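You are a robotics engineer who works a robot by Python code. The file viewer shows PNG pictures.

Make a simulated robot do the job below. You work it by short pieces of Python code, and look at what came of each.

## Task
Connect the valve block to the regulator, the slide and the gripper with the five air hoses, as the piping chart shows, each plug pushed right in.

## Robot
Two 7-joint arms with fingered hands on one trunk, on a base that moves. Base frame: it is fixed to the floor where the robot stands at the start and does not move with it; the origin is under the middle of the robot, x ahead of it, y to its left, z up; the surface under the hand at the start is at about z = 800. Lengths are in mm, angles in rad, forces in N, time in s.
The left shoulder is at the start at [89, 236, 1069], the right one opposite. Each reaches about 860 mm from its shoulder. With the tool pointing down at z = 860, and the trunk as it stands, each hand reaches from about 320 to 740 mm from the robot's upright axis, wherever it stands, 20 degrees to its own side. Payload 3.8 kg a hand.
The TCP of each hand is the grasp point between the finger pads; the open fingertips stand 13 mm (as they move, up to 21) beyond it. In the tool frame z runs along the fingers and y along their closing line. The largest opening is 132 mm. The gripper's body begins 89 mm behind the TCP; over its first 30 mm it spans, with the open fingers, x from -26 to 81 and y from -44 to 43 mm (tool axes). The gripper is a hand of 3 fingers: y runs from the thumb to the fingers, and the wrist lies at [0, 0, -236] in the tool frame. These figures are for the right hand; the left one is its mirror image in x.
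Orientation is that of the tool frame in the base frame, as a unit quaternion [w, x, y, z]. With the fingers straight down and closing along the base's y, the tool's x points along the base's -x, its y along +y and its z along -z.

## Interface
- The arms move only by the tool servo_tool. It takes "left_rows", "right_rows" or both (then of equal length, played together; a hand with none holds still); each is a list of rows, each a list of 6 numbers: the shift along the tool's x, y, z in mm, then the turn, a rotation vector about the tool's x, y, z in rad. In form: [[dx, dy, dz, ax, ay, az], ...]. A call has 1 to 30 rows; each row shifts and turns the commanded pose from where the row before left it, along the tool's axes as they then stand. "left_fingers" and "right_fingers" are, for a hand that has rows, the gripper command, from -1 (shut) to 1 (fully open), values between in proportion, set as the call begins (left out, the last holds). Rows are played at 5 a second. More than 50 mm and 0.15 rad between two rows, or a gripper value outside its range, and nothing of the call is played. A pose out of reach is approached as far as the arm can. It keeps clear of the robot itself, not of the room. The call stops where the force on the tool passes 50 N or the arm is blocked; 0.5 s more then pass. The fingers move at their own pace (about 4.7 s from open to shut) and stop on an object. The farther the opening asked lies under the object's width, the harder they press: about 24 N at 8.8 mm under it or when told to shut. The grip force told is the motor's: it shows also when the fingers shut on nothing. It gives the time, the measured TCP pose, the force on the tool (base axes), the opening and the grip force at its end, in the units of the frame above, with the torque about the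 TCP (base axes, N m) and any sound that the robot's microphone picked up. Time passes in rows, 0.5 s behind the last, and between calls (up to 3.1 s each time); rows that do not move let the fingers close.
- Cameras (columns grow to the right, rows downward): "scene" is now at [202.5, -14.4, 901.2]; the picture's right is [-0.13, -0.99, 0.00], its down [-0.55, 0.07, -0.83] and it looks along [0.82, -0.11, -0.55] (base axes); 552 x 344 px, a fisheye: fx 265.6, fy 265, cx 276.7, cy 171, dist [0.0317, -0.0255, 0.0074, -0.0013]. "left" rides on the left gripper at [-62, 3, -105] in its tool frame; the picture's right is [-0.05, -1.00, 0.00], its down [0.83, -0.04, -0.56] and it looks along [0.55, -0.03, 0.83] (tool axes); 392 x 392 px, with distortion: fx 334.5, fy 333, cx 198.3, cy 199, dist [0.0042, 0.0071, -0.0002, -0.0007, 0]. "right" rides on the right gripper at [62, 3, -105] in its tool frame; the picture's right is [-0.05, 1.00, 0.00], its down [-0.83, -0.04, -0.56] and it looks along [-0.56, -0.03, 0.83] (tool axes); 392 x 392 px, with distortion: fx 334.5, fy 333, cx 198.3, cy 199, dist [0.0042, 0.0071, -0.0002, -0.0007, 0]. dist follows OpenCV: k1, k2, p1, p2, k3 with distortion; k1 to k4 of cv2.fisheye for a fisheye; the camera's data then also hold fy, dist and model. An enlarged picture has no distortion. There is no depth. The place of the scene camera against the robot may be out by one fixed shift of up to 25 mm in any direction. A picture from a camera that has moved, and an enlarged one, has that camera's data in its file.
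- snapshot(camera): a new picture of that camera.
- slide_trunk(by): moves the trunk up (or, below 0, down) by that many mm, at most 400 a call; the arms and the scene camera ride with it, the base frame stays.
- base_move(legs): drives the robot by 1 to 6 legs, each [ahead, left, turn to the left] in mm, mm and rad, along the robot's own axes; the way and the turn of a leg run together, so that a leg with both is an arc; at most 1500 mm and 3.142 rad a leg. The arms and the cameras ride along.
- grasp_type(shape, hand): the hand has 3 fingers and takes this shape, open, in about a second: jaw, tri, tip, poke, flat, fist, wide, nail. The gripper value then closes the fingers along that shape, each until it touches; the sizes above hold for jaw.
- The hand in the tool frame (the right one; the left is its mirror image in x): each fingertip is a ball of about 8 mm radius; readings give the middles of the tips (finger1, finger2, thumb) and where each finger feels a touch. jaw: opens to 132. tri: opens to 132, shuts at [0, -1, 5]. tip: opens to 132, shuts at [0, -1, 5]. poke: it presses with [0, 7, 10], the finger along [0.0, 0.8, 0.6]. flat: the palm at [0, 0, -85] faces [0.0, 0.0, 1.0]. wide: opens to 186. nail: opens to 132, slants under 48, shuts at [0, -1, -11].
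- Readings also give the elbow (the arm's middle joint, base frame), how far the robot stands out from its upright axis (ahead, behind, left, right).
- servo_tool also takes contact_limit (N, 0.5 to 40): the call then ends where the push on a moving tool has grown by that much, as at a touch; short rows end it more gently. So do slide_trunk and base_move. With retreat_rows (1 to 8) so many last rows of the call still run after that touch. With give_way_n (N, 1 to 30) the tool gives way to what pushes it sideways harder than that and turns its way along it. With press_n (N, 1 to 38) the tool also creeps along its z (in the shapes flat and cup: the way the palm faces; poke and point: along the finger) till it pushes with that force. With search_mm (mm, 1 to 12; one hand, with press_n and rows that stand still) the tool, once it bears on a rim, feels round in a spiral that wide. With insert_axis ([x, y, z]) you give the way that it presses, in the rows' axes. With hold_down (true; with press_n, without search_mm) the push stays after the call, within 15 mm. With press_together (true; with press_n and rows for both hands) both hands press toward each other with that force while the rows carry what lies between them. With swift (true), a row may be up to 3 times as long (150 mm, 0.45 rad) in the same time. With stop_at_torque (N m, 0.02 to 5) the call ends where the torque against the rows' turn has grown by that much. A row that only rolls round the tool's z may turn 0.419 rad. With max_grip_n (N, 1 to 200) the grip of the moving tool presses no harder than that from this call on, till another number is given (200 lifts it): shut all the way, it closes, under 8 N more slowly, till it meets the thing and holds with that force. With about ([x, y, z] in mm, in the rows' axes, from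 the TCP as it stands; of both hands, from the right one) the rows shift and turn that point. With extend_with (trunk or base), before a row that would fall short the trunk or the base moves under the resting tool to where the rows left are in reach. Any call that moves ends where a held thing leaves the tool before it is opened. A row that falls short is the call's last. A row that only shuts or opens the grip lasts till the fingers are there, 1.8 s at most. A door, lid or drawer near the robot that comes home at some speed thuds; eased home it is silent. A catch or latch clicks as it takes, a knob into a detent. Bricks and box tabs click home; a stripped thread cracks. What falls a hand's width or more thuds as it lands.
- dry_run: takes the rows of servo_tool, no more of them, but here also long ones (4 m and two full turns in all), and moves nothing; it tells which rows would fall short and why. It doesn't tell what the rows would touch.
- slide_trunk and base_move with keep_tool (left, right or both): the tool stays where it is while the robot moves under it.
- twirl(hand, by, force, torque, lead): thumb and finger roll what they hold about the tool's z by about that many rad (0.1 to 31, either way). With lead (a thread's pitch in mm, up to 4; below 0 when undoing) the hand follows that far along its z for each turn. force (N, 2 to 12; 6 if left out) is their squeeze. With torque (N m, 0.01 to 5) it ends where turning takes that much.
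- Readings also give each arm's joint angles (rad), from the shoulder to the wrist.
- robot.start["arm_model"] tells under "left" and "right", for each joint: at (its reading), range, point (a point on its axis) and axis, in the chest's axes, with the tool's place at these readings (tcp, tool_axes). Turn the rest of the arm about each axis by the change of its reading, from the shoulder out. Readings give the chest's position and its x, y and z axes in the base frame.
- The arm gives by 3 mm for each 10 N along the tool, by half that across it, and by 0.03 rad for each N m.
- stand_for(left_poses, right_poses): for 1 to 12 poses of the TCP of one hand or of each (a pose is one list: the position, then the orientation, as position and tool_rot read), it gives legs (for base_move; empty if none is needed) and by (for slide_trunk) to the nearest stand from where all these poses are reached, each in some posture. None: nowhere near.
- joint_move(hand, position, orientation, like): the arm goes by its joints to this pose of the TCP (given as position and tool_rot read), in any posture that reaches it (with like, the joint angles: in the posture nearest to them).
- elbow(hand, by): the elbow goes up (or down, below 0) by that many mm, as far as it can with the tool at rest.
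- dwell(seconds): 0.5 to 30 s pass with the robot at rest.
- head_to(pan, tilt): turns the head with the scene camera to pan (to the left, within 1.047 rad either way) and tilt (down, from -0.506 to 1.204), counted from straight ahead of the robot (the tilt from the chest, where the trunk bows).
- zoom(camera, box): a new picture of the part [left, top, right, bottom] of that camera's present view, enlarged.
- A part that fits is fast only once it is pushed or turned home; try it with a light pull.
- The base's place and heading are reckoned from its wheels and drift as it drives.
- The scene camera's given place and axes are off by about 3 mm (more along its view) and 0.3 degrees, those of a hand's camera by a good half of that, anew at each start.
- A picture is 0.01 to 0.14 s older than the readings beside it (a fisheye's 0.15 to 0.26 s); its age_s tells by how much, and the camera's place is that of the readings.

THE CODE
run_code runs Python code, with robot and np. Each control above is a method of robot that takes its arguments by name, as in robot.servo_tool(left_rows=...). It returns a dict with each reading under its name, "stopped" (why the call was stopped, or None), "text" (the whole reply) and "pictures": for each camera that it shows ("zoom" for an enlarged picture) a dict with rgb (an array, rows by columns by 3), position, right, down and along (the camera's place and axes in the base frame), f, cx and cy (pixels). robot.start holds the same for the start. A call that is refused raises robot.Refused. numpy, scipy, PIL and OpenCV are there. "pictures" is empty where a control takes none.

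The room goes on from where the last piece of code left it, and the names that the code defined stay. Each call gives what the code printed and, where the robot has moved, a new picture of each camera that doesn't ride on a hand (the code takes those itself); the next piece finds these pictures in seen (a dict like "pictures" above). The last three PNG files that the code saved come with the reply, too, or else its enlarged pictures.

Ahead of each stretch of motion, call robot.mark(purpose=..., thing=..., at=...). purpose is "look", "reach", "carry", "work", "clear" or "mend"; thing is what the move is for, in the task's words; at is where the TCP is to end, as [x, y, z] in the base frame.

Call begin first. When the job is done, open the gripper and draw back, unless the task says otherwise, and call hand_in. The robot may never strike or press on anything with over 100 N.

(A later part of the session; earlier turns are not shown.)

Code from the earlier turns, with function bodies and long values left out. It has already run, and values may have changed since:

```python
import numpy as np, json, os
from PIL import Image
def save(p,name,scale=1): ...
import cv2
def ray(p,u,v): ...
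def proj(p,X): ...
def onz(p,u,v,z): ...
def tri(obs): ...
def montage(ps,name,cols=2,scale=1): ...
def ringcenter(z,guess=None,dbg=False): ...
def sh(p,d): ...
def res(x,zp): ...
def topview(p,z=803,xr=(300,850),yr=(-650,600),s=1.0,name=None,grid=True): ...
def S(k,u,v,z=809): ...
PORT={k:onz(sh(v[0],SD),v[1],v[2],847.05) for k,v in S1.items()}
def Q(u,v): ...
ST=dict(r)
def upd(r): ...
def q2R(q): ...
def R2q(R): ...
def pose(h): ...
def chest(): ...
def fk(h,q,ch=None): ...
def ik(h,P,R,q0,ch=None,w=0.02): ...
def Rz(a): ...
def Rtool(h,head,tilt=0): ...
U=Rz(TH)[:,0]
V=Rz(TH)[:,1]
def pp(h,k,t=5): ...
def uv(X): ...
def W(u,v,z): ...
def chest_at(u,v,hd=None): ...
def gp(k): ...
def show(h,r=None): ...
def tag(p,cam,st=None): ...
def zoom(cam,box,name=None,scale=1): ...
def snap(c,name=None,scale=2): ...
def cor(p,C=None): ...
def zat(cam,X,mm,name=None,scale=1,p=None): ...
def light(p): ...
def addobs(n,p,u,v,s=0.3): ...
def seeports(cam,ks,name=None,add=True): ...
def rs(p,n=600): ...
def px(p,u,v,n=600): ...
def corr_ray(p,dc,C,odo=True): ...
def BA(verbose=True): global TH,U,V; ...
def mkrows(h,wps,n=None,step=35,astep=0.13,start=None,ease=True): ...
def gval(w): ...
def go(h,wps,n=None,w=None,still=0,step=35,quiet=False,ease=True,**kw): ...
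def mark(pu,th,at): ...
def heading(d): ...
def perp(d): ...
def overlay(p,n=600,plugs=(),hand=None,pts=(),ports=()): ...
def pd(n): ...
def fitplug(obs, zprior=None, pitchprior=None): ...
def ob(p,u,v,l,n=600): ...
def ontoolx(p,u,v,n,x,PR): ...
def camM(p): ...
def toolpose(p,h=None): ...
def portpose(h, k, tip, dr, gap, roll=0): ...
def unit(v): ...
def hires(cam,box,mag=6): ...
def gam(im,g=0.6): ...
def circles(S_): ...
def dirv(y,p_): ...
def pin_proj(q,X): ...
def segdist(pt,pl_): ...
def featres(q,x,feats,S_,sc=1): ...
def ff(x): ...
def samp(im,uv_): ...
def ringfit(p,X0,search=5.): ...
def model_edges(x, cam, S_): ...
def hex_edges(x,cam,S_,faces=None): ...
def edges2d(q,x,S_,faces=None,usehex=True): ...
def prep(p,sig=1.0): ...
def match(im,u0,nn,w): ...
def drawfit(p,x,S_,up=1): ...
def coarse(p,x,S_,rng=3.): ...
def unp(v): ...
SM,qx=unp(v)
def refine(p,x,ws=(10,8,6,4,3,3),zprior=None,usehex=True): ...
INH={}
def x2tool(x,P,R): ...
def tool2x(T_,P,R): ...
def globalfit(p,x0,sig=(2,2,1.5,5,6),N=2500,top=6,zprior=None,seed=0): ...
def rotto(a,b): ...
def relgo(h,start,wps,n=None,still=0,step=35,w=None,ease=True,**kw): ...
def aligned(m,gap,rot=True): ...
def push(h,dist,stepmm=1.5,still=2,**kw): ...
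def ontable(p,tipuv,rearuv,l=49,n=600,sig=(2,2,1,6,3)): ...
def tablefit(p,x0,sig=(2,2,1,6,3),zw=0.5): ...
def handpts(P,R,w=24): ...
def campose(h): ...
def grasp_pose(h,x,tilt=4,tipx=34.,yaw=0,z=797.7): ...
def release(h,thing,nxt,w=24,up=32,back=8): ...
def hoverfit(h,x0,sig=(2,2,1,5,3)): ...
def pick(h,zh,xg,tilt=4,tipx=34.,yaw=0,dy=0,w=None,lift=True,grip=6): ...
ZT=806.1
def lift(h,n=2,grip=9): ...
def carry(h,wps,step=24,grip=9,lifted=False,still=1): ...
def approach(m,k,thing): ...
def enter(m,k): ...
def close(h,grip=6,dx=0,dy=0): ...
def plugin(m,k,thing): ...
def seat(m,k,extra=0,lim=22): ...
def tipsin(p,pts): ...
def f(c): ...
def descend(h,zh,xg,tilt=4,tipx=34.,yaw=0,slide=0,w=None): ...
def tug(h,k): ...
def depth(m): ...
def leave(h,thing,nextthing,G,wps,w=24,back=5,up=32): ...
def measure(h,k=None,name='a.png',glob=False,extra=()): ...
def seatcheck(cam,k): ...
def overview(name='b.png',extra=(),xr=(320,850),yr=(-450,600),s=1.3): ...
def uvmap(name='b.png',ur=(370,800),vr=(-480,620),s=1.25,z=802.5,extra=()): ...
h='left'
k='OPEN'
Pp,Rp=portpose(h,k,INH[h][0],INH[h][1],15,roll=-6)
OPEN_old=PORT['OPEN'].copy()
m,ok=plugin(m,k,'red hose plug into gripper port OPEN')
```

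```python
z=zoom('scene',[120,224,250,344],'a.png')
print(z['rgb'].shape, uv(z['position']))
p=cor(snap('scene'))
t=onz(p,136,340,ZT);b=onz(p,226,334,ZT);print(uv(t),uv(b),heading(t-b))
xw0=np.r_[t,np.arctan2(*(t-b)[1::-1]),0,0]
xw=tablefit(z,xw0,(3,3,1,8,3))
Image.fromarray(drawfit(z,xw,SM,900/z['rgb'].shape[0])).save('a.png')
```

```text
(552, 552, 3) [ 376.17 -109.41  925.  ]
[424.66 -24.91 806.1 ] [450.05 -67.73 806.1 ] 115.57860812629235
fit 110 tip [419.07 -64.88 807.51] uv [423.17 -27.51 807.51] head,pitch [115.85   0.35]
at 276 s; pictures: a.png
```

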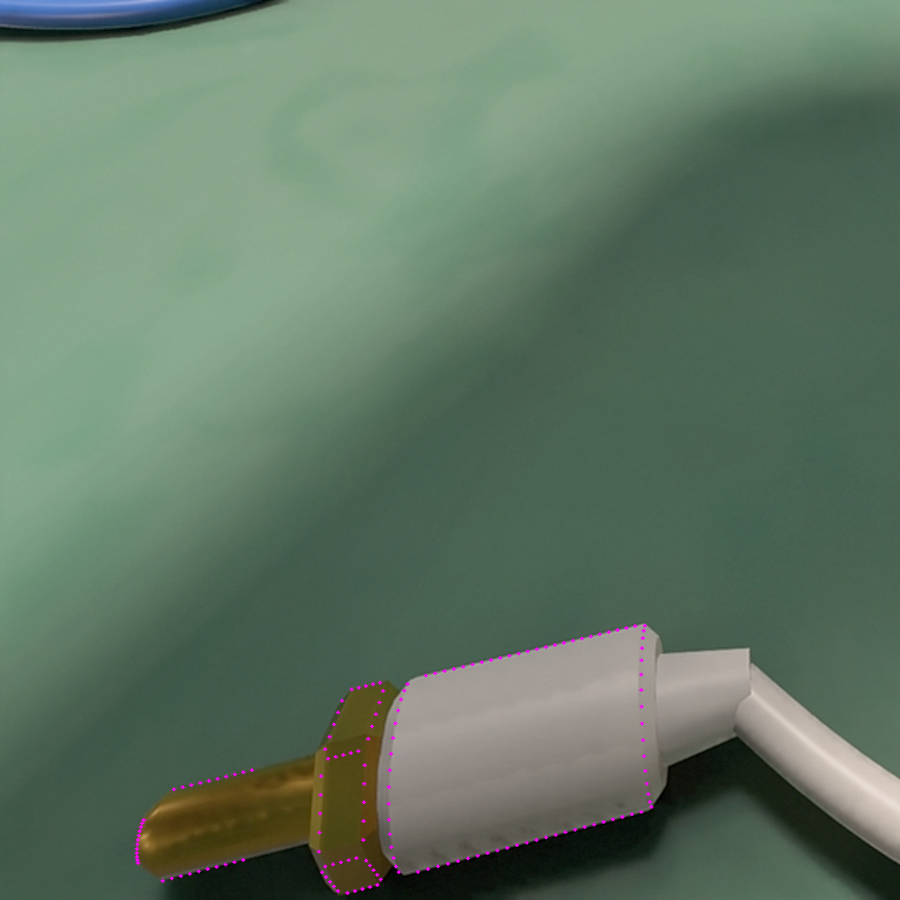

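```python
G,RG=grasp_pose(h,xw,tilt=2.5,tipx=32.8)
print(uv(G))
wps=[(W(640,-190,890),Rtool(h,20,3)),(W(510,-85,866),Rtool(h,88,2.5)),(G+[0,0,38]+12*U,RG),(G+[0,0,22],RG,2)]
P,R=campose(h)
rows=mkrows(h,[(P+[0,0,32]-5*U,R)]+wps+[(G,RG)],step=42,astep=.14,start=(P,R),ease=False);print(len(rows))
print(robot.dry_run(left_rows=rows[:30])['text'][:1200])
print(ST['robot x, y, heading'],ST['stands out'],ST['head pan, tilt'])
```

```text
[440.5  -54.86 798.22]
20
every row is in reach
left fingertips at the last pose, as now bent (base frame): [[444.0, -103.0, 810.0], [434.0, -81.0, 811.0], [419.0, -102.0, 812.0]]
[157.7, -156.1, -0.088] [604.0, 280.0, 307.0, 616.0] [0.298, 0.419]
at 276 s; pictures: scene
```

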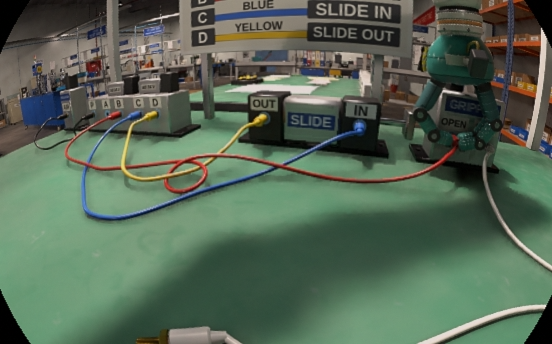

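```python
for s_ in (10,20,35,50,70):
    G2=G-s_*unit(U+0.5*V)
    rows=mkrows(h,[(P+[0,0,32]-5*U,R)]+wps+[(G,RG),(G2,RG)],step=42,astep=.14,start=(P,R),ease=False)
    print(s_,robot.dry_run(left_rows=rows[:30])['text'][:330].split('\n')[:2])
```

```text
10 ['every row is in reach', 'left fingertips at the last pose, as now bent (base frame): [[434.0, -107.0, 810.0], [425.0, -85.0, 811.0], [409.0, -105.0, 811.0]]']
20 ['every row is in reach', 'left fingertips at the last pose, as now bent (base frame): [[425.0, -110.0, 810.0], [415.0, -88.0, 811.0], [400.0, -109.0, 812.0]]']
35 ['left hand would fall short: row 21 (row 21: joint 1, 4 at its end (1 is at the shoulder); short by 22.0 mm and 0.0 rad; the last pose is in reach with the trunk moved by 50.0 mm; with extend_with the robot looks for a place from which the rows are in reach)', 'left fingertips at the last pose, as now bent (base frame): [[411.0, -11']
50 ['left hand would fall short: row 21 (row 21: joint 1, 4 at its end (1 is at the shoulder); short by 36.0 mm and 0.0 rad; the last pose is in reach with the trunk moved by 50.0 mm; with extend_with the robot looks for a place from which the rows are in reach)', 'left fingertips at the last pose, as now bent (base frame): [[397.0, -12']
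70 ['left hand would fall short: row 26, 27 (row 26: joint 1, 4 at its end (1 is at the shoulder); short by 9.0 mm and 0.0 rad; the last pose is in reach with the trunk moved by -350.0 mm; with extend_with the robot looks for a place from which the rows are in reach)', 'left fingertips at the last pose, as now bent (base frame): [[379.0']
at 276 s; pictures: scene
```

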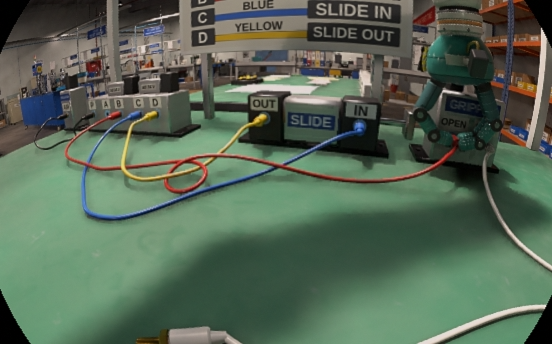

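```python
p=snap('right','a.png',2)
print(np.round(p['along'],2),uv(p['position']))
for s_,dz in ((30,60),(45,60),(30,110),(45,110)):
    G2=G-s_*unit(U*0.956+0.294*V)+[0,0,dz]
    rows=mkrows(h,[(P+[0,0,32]-5*U,R)]+wps[:2]+[(G+[0,0,dz],RG),(G2,RG,3)],step=42,astep=.14,start=(P,R),ease=False)
    print(s_,dz,robot.dry_run(left_rows=rows[:30])['text'][:330].split('\n')[:1])
```

```text
[ 0.55  0.07 -0.83] [ 481.63 -511.96 1064.6 ]
30 60 ['left hand would fall short: row 18, 19, 20 (row 18: joint 4, 6 at its end (1 is at the shoulder); short by 5.0 mm and 0.035 rad; the last pose is in reach with the trunk moved by 50.0 mm; with extend_with the robot looks for a place from which the rows are in reach)']
45 60 ['left hand would fall short: row 18, 19, 20, 21 (row 18: joint 4, 6 at its end (1 is at the shoulder); short by 5.0 mm and 0.035 rad; the last pose is in reach with the trunk moved by 100.0 mm; with extend_with the robot looks for a place from which the rows are in reach)']
30 110 ['left hand would fall short: row 20 (row 20: joint 4, 6 at its end (1 is at the shoulder); short by 11.0 mm and 0.0 rad; the last pose is in reach with the trunk moved by -50.0 mm; with extend_with the robot looks for a place from which the rows are in reach)']
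45 110 ['left hand would fall short: row 19, 20, 21 (row 19: joint 4, 6 at its end (1 is at the shoulder); short by 8.0 mm and 0.0 rad; the last pose is in reach with the trunk moved by -100.0 mm; with extend_with the robot looks for a place from which the rows are in reach)']
at 276 s; pictures: scene, a.png
```

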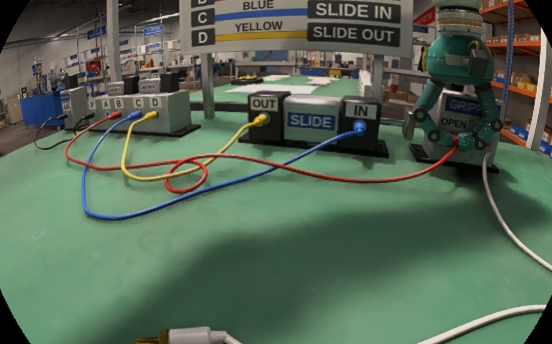

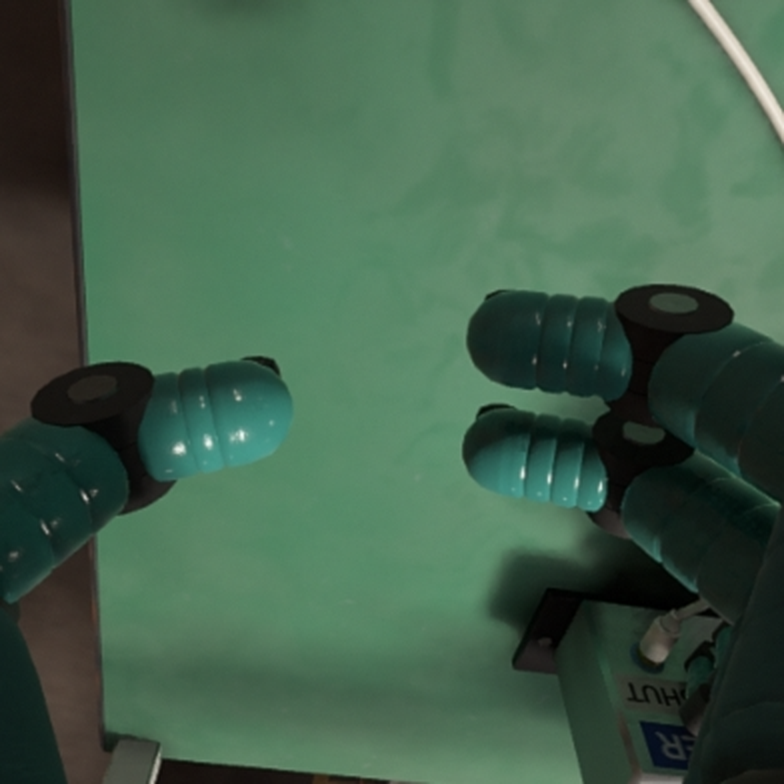

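```python
r=release(h,'red hose plug in port OPEN',None,w=23,up=36,back=6)
mark('reach','second white hose plug',G)
r=upd(robot.base_move(legs=[[-55,70,0]]));show(h,r);print(ST['robot x, y, heading'])
z=zat('scene',xw[:3]-25*dirv(*xw[3:5]),90)
xw2=tablefit(z,xw,(3,3,1,6,3))
Image.fromarray(drawfit(z,xw2,SM,552/z['rgb'].shape[0])).save('a.png')
PORT_OPEN_hand=PORT['OPEN'].copy();PORT['OPEN']=0.5*(OPEN_old+PORT_OPEN_hand)
Image.fromarray(np.concatenate([seatcheck('scene','OPEN'),seatcheck('scene','SHUT')],1)).save('b.png')
```

```text
left t 278.5 P [ 700.1 -321.9  872.6] uv [ 725.86 -258.63  872.6 ] head -13.8 tilt 3.2 F [-0.6, -0.7, 0.2] M [-0.02, 0.0, -0.01] w 23.4 g 0.0 stopped None
   tips [[-12.1, 19.8, -11.1], [12.4, 19.8, -10.8], [0.2, -20.6, -12.1]] q [2.032, 0.328, -1.173, 1.08, 1.494, -1.562, -0.546]
    left joints allow a turn about the tool's z of [2.443, -3.491]
left t 280.2 P [ 654.2 -247.6  871.9] uv [ 673.56 -188.69  871.9 ] head -13.8 tilt 3.2 F [-0.6, -0.8, -0.5] M [0.01, -0.02, 0.0] w 23.4 g 0.1 stopped None
   tips [[-12.1, 19.8, -11.1], [12.4, 19.8, -10.8], [0.2, -20.6, -12.1]] q [2.032, 0.328, -1.173, 1.08, 1.494, -1.564, -0.546]
[110.5, -85.9, -0.089]
fit 131 tip [419.   -63.71 807.68] uv [423.   -26.35 807.68] head,pitch [115.94   0.87]
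OPEN scene score 89 depth 13.73 yaw -0.1 pitch 0.9
SHUT scene score 85 depth 14.04 yaw -1.4 pitch 0.3
at 280 s; pictures: scene, a.png, b.png
```

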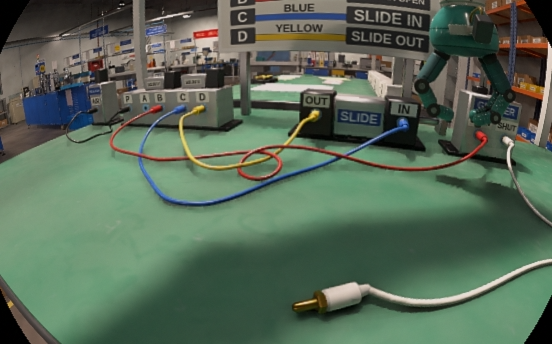

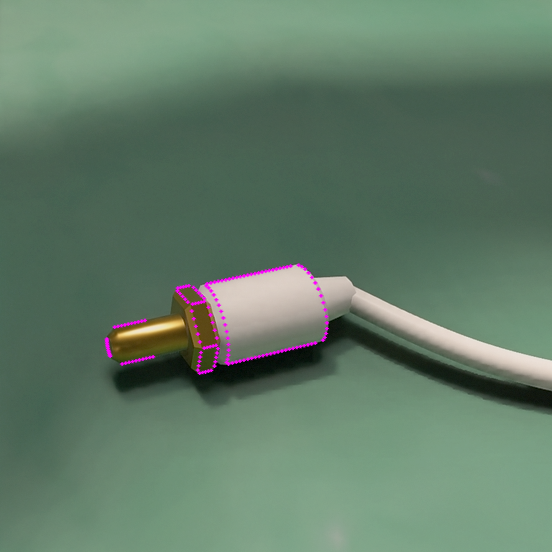

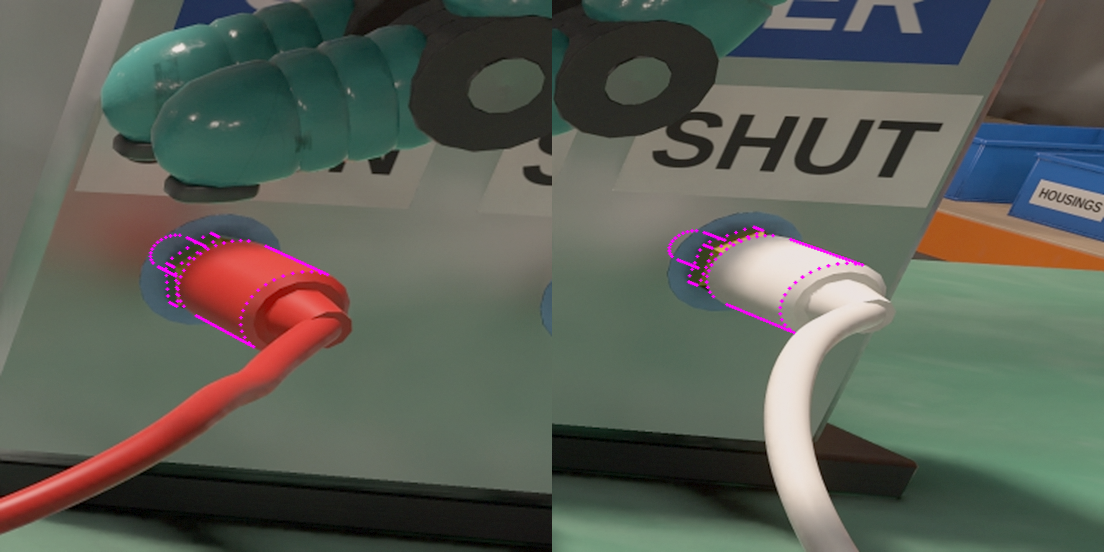

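```python
xw=xw2
G,RG=grasp_pose(h,xw,tilt=2.5,tipx=32.8)
wps=[(W(560,-118,872),Rtool(h,55,2.8)),(G+[0,0,38]+12*U,RG),(G+[0,0,22],RG,2)]
P,R=campose(h)
rows=mkrows(h,wps,start=(P,R));t=robot.dry_run(left_rows=rows)['text'];print(len(rows),t[:200])
assert t.startswith('every')
mark('reach','second white hose plug',G)
r=relgo(h,(P,R),wps,still=1)
zh,xg=hoverfit(h,xw)
Image.fromarray(cv2.resize(drawfit(zh,xg,SM),None,fx=700/zh['rgb'].shape[0],fy=700/zh['rgb'].shape[0])).save('a.png')
```

```text
22 every row is in reach
left fingertips at the last pose, as now bent (base frame): [[456.0, -96.0, 831.0], [445.0, -75.0, 832.0], [414.0, -104.0, 833.0]]
left t 285.1 P [432.8 -94.4 820.9] uv [439.46 -55.7  820.9 ] head 116.0 tilt 2.5 F [-0.4, 0.0, -0.3] M [0.01, 0.0, 0.03] w 23.4 g 0.1 stopped None
   tips [[-12.1, 19.8, -11.1], [12.4, 19.8, -10.8], [0.2, -20.6, -12.1]] q [1.841, 0.681, -1.253, 2.218, 1.522, -1.646, 2.475]
    left joints allow a turn about the tool's z of [5.411, -0.524]
fit 99 tip [420.31 -64.26 808.36] uv [424.35 -26.78 808.36] head,pitch [115.87  -0.89]
at 285 s; pictures: scene, a.png
```

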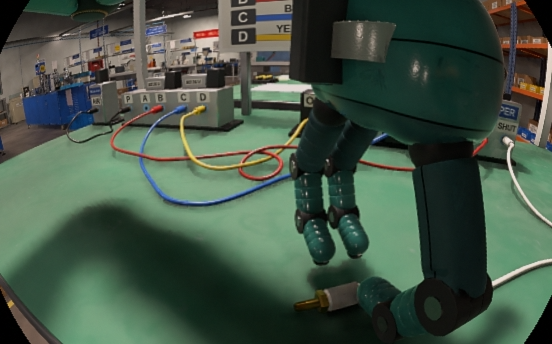

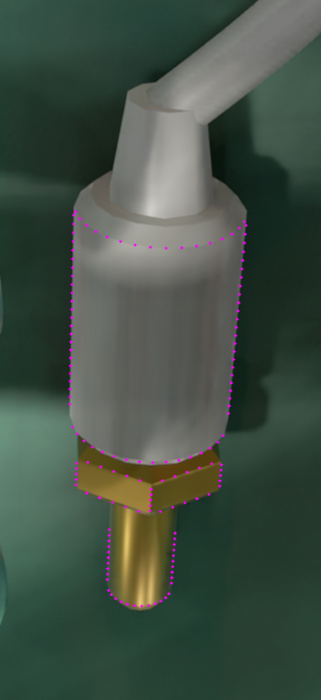

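```python
r=descend(h,zh,xg,tilt=2.5,tipx=32.6)
m=measure(h,glob=True,extra=[zoom(h,[60,40,340,320])])
snap('scene','b.png',2);
```

```text
left t 287.2 P [433.7 -94.1 797.5] uv [440.33 -55.32 797.5 ] head 116.0 tilt 2.5 F [0.8, 0.6, 0.7] M [0.01, -0.02, 0.01] w 23.3 g 0.1 stopped stopped in row 7 (left hand): the force on the tool changed by as much as was asked; the commanded pose now lies on the row's line, as far along as the tool got
   tips [[-12.7, 19.2, -10.7], [12.4, 19.8, -10.8], [0.2, -20.6, -12.1]] q [1.799, 0.672, -1.293, 2.203, 1.456, -1.623, 2.459]
    left_touch [[-15.7, 15.3, -3.3], None, None]
    left joints allow a turn about the tool's z of [5.411, -0.524]
    stopped in row 7 (left hand) the force on the tool changed by as much as was asked; the commanded pose now lies on the row's line, as far along as the tool got
expected contact 798.4883749979839
fit 109 in tool [33.11 -0.79 -8.67] [0.02 3.03] yaw err 121.1 pitch -0.5
at 287 s; pictures: scene, a.png, b.png
```

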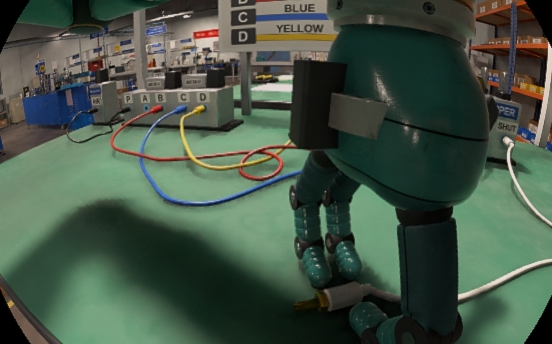

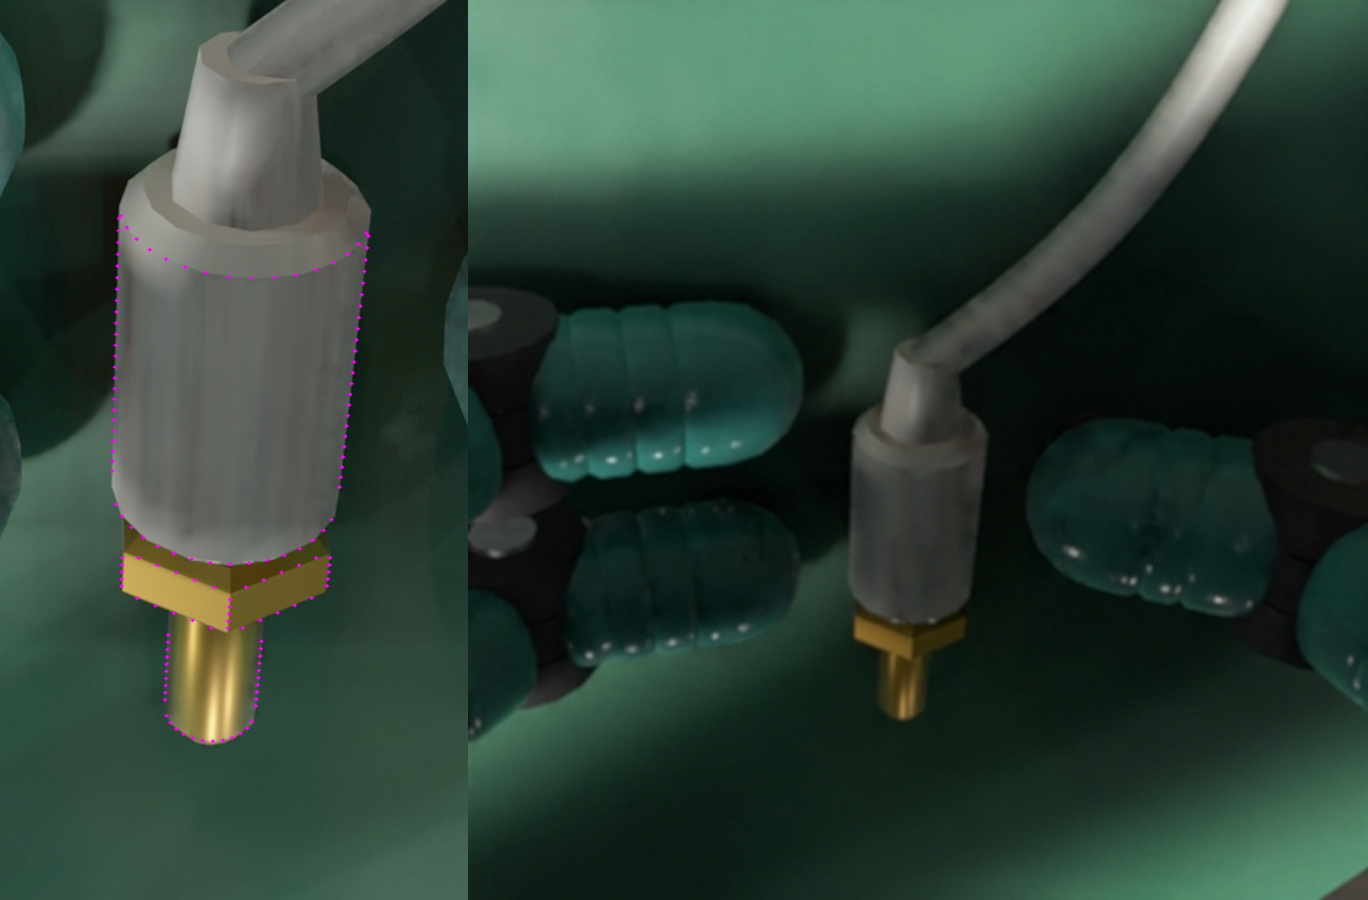

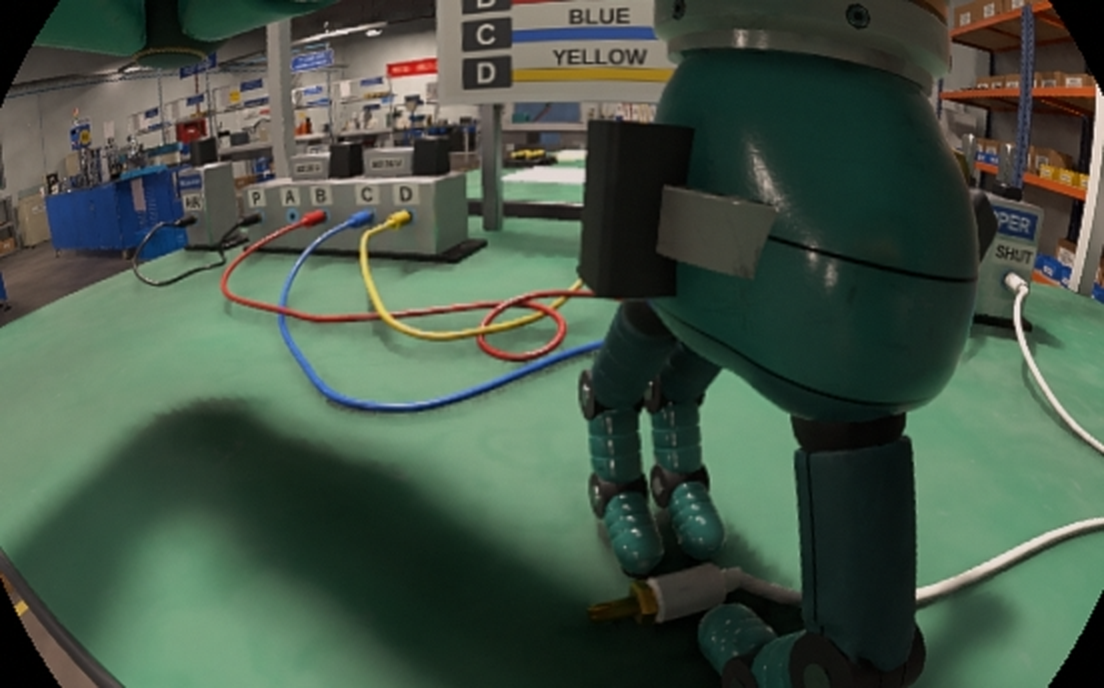

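```python
m=close(h)
zat('scene',PORT['A']-45*U,190,'b.png',1.6);
```

```text
left t 289.5 P [434.3 -94.7 797.1] uv [440.98 -55.86 797.1 ] head 116.0 tilt 2.5 F [1.1, 0.7, 4.0] M [-0.02, -0.03, 0.0] w 8.3 g 6.1 stopped None
   tips [[-12.6, 10.2, -11.3], [12.2, 11.4, -11.1], [-0.3, -14.1, -11.4]] q [1.799, 0.672, -1.293, 2.203, 1.454, -1.623, 2.457]
    left_mean force [0.24, 0.19, 2.41]
    left_touch [[-9.3, 9.2, -6.6], [10.5, 5.2, -10.4], [1.3, -7.4, -10.3]]
    right_mean force [-0.05, -0.21, -0.01]
    left joints allow a turn about the tool's z of [5.411, -0.524]
fit 77 in tool [33.28 -4.09 -9.38] [-5.25  2.76] yaw err 126.3 pitch -0.2
at 289 s; pictures: scene, a.png, b.png
```

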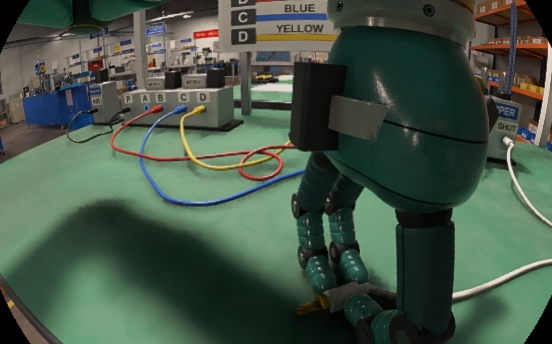

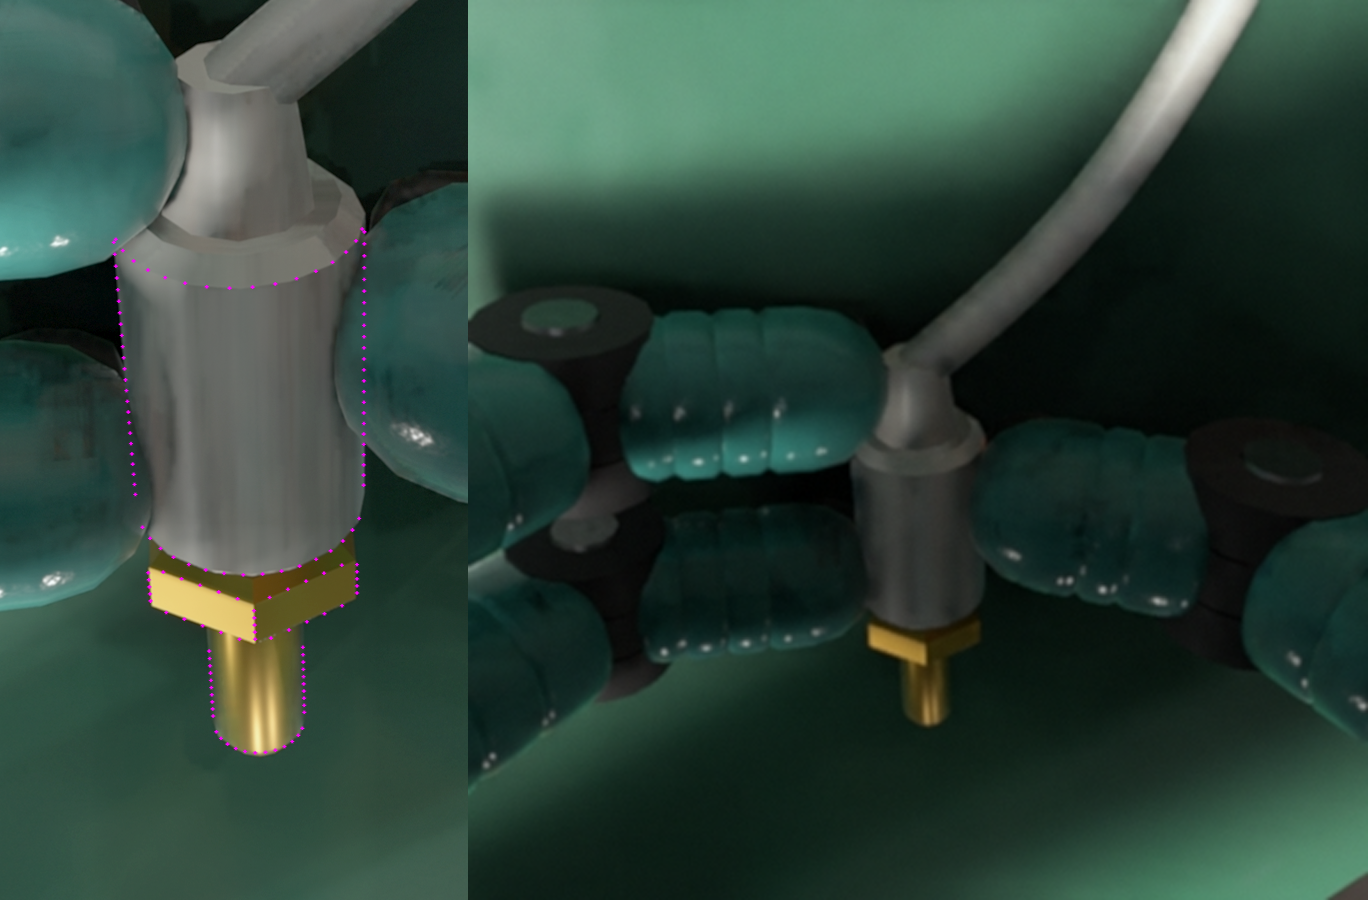

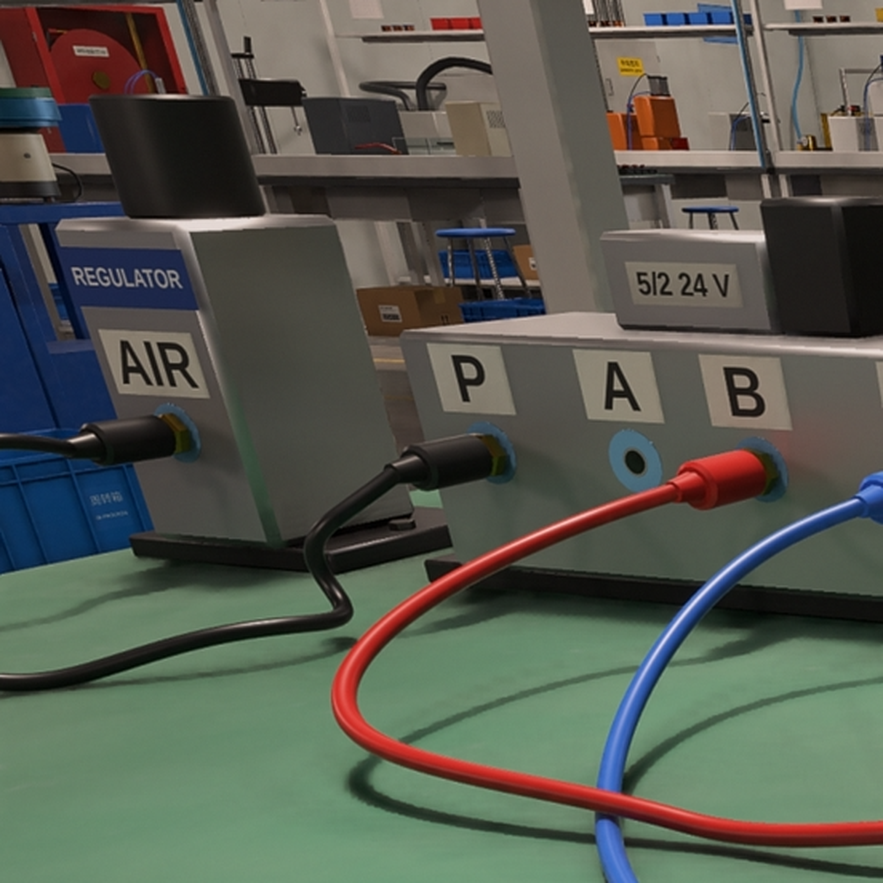

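```python
zf=zoom('left',[0,0,392,392]);print(zf['rgb'].shape)
Image.fromarray(zf['rgb']).resize((1104,1104),Image.LANCZOS).point(lambda v:int(255*(v/255)**0.55)).save('a.png')
zs=zoom('scene',[270,130,484,344])
Image.fromarray(zs['rgb']).resize((1104,1104),Image.LANCZOS).point(lambda v:int(255*(v/255)**0.55)).save('b.png')
print({k_:uv(v) for k_,v in PORT.items()})
```

```text
(392, 392, 3)
{'AIR': array([755.77, 561.4 , 843.89]), 'P': array([756.05, 431.22, 843.86]), 'A': array([755.82, 376.03, 843.88]), 'B': array([755.6 , 330.73, 843.89]), 'C': array([755.82, 270.7 , 843.89]), 'D': array([755.85, 225.44, 843.88]), 'OUT': array([755.58,  14.61, 843.9 ]), 'IN': array([ 755.96, -125.92,  843.88]), 'OPEN': array([ 755.97, -259.29,  844.78]), 'SHUT': array([ 755.69, -316.84,  843.87])}
at 289 s; pictures: a.png, b.png
```

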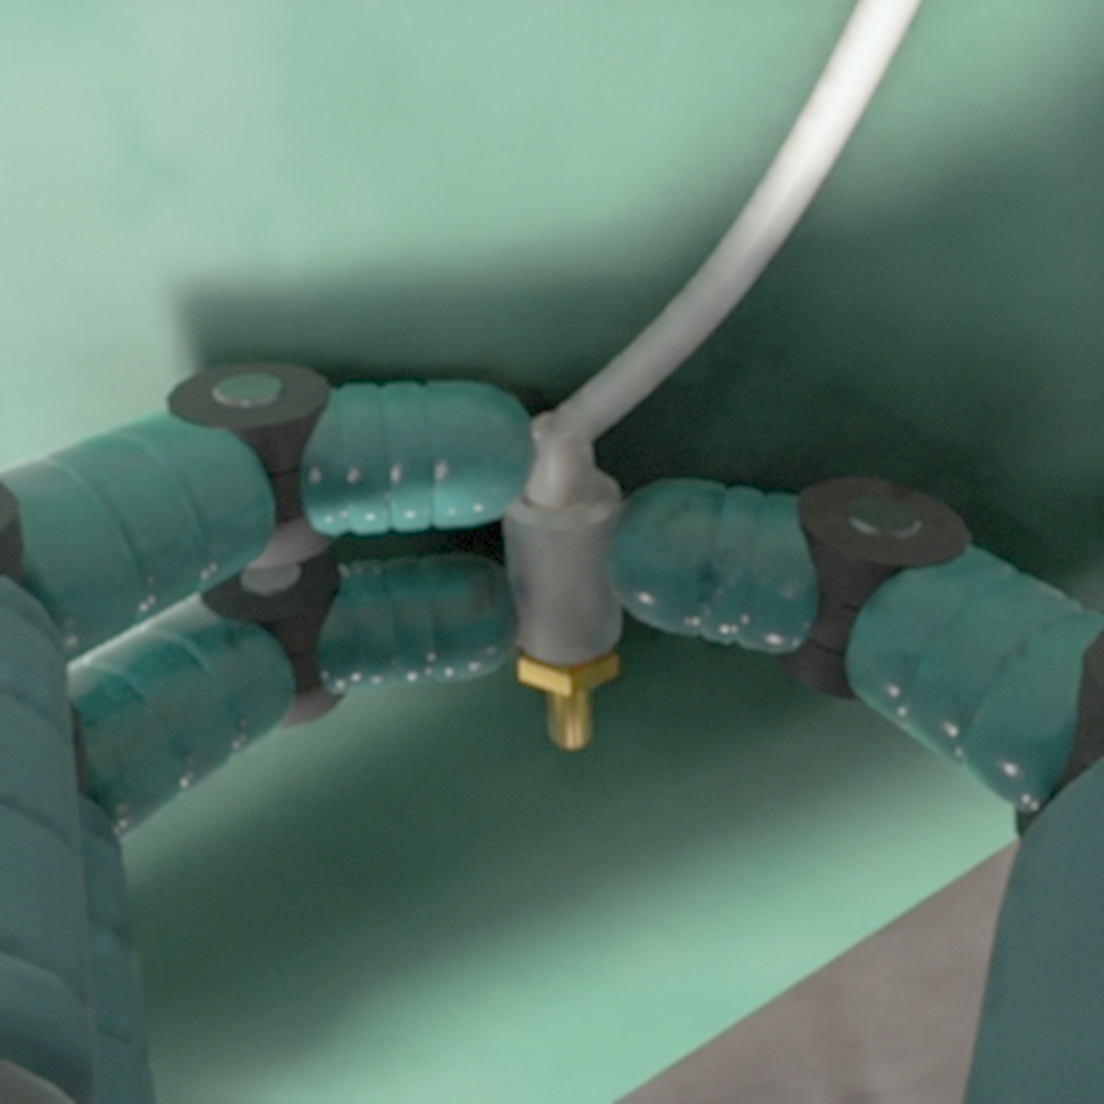

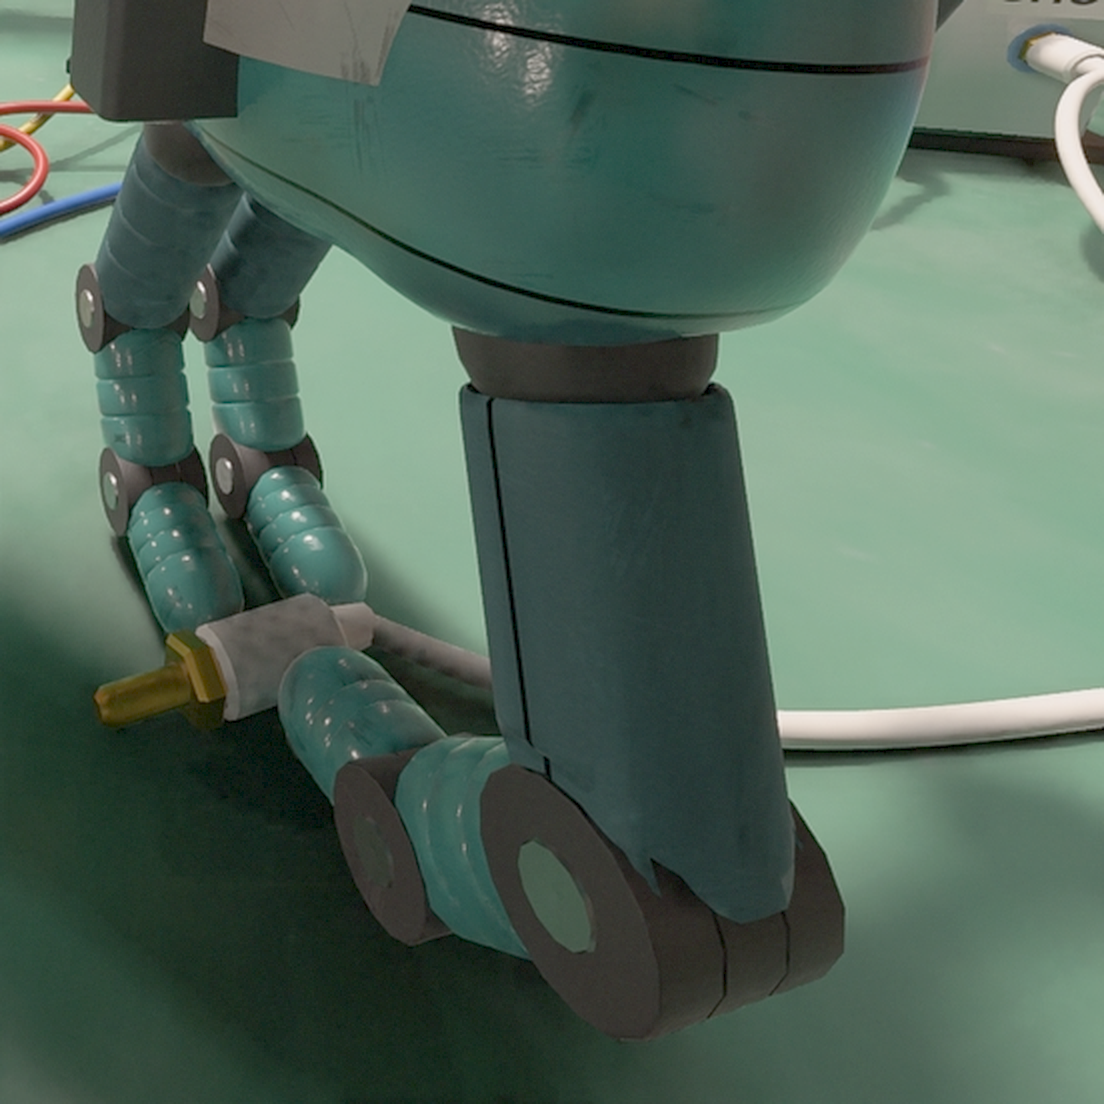

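```python
Pm,Rm=m['P'],m['R']
def tray(p,u,v,n=1104):
    o,d=ray(cor(p),*px(p,u,v,n)[1:]);return Rm.T@(o-Pm),Rm.T@d
o,d=tray(zs,99,706);tip=INH[h][0];off=(tip-o)-d*((tip-o)@d);print('scene offset',off,'cam',o)
def yz(a,b):
    o1,d1=tray(zf,*a);o2,d2=tray(zs,*b);o2=o2+off
    t=np.linalg.solve(np.c_[d1[1:],-d2[1:]],(o2-o1)[1:]);return o1+t[0]*d1,(o2+t[1]*d2)[0]
print('thumb',yz((885,516),(375,853)))
print('front',yz((270,576),(110,491)))
print('rear',yz((247,389),(224,474)))
def onx(b,x):
    o2,d2=tray(zs,*b);o2=o2+off;return o2+d2*(x-o2[0])/d2[0]
for x in (10,11,12,13): print('thumb2',onx((555,897),x),'front2',onx((87,305),11+x),'rear2',onx((198,297),x-13))
def mid(a,b,x):
    o,d1=tray(zf,*a);_,d2=tray(zf,*b);d=unit(d1+d2);t=(x-o[0])/d[0];return o+t*d,t*np.linalg.norm(d1-d2)/2
print('thumb mid',mid((985,552),(880,703),0),mid((1085,610),(975,772),0))
print('front mid',mid((190,603),(262,735),12),mid((80,665),(160,800),12))
print('rear mid',mid((160,415),(228,578),-12),mid((20,462),(95,642),-12))
```

```text
scene offset [2.12 0.04 0.65] cam [  69.71  -88.31 -133.63]
thumb (array([ -9.43, -35.25, -17.76]), np.float64(9.142082040859052))
front (array([  4.21,  33.08, -14.67]), np.float64(19.031499945730594))
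rear (array([-19.43,  32.58, -15.15]), np.float64(-4.05871885991742))
thumb2 [ 10.   -54.58 -44.8 ] front2 [ 21.    48.5  -46.12] rear2 [ -3.    50.8  -44.07]
thumb2 [ 11.   -55.12 -46.22] front2 [ 22.    45.81 -47.83] rear2 [ -2.    48.95 -45.26]
thumb2 [ 12.   -55.67 -47.65] front2 [ 23.    43.12 -49.54] rear2 [ -1.    47.09 -46.45]
thumb2 [ 13.   -56.21 -49.08] front2 [ 24.    40.43 -51.25] rear2 [  0.    45.23 -47.64]
thumb mid (array([  0.  , -40.53, -25.1 ]), np.float64(9.72356013109518)) (array([  0.  , -47.01, -34.89]), np.float64(9.551056874105248))
front mid (array([ 12.  ,  36.99, -22.45]), np.float64(8.543987506433062)) (array([ 12.  ,  44.88, -33.13]), np.float64(8.154027535261656))
rear mid (array([-12.  ,  36.  , -24.84]), np.float64(8.449267890581213)) (array([-12.  ,  44.57, -35.45]), np.float64(8.41888859770198))
at 289 s; pictures: none, as the robot has not moved
```

```python
k='A'
Pp,Rp=portpose(h,k,INH[h][0],INH[h][1],17,roll=-8);Pp[2]+=6
wps=[(W(470,-15,860),Rtool(h,104,2.5)),(W(535,165,900),Rtool(h,62,2.5)),(W(620,325,890),Rtool(h,16,2.5)),(W(678,371,860),Rp),(Pp,Rp,2.5)]
P,R=campose(h)
rows=lift(h)+mkrows(h,wps,step=27,start=(P+[0,0,20],R));print(len(rows))
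t=robot.dry_run(left_rows=rows[:30])['text'];print(t[:300]);assert t.startswith('every')
mark('carry','white hose plug to valve block port A',Pp)
r=carry(h,wps,step=27,grip=8)
m=measure(h,k,glob=True,extra=[snap(h)])
zat('scene',PORT['A']-35*U+[0,0,10],150,'b.png',1.8);
```

```text
26
every row is in reach
left fingertips at the last pose, as now bent (base frame): [[722.0, 302.0, 849.0], [745.0, 297.0, 850.0], [738.0, 323.0, 847.0]]
left t 295.1 P [735.8 306.7 836.8] uv [705.75 370.66 836.8 ] head -9.5 tilt 3.7 F [-0.1, 0.6, -0.8] M [0.0, -0.02, -0.02] w 7.7 g 5.5 stopped None
   tips [[-12.6, 10.2, -11.3], [12.2, 11.4, -11.1], [-0.3, -14.1, -11.4]] q [1.52, 1.396, -0.984, 1.196, 1.71, -1.491, -1.492]
    left_touch [[-5.9, 7.4, -9.7], [11.0, 4.5, -9.4], [2.0, -7.0, -11.3]]
    left joints allow a turn about the tool's z of [1.396, -4.538]
fit 72 in tool [33.14 -5.34 -8.45] [-7.7   3.42] yaw err 2.8 pitch -0.9
ring n 119 at [755.91 378.23 842.71] plane [755.82 378.24 842.78] port-tip [16.26  1.37 -2.68]
at 295 s; pictures: scene, a.png, b.png
```

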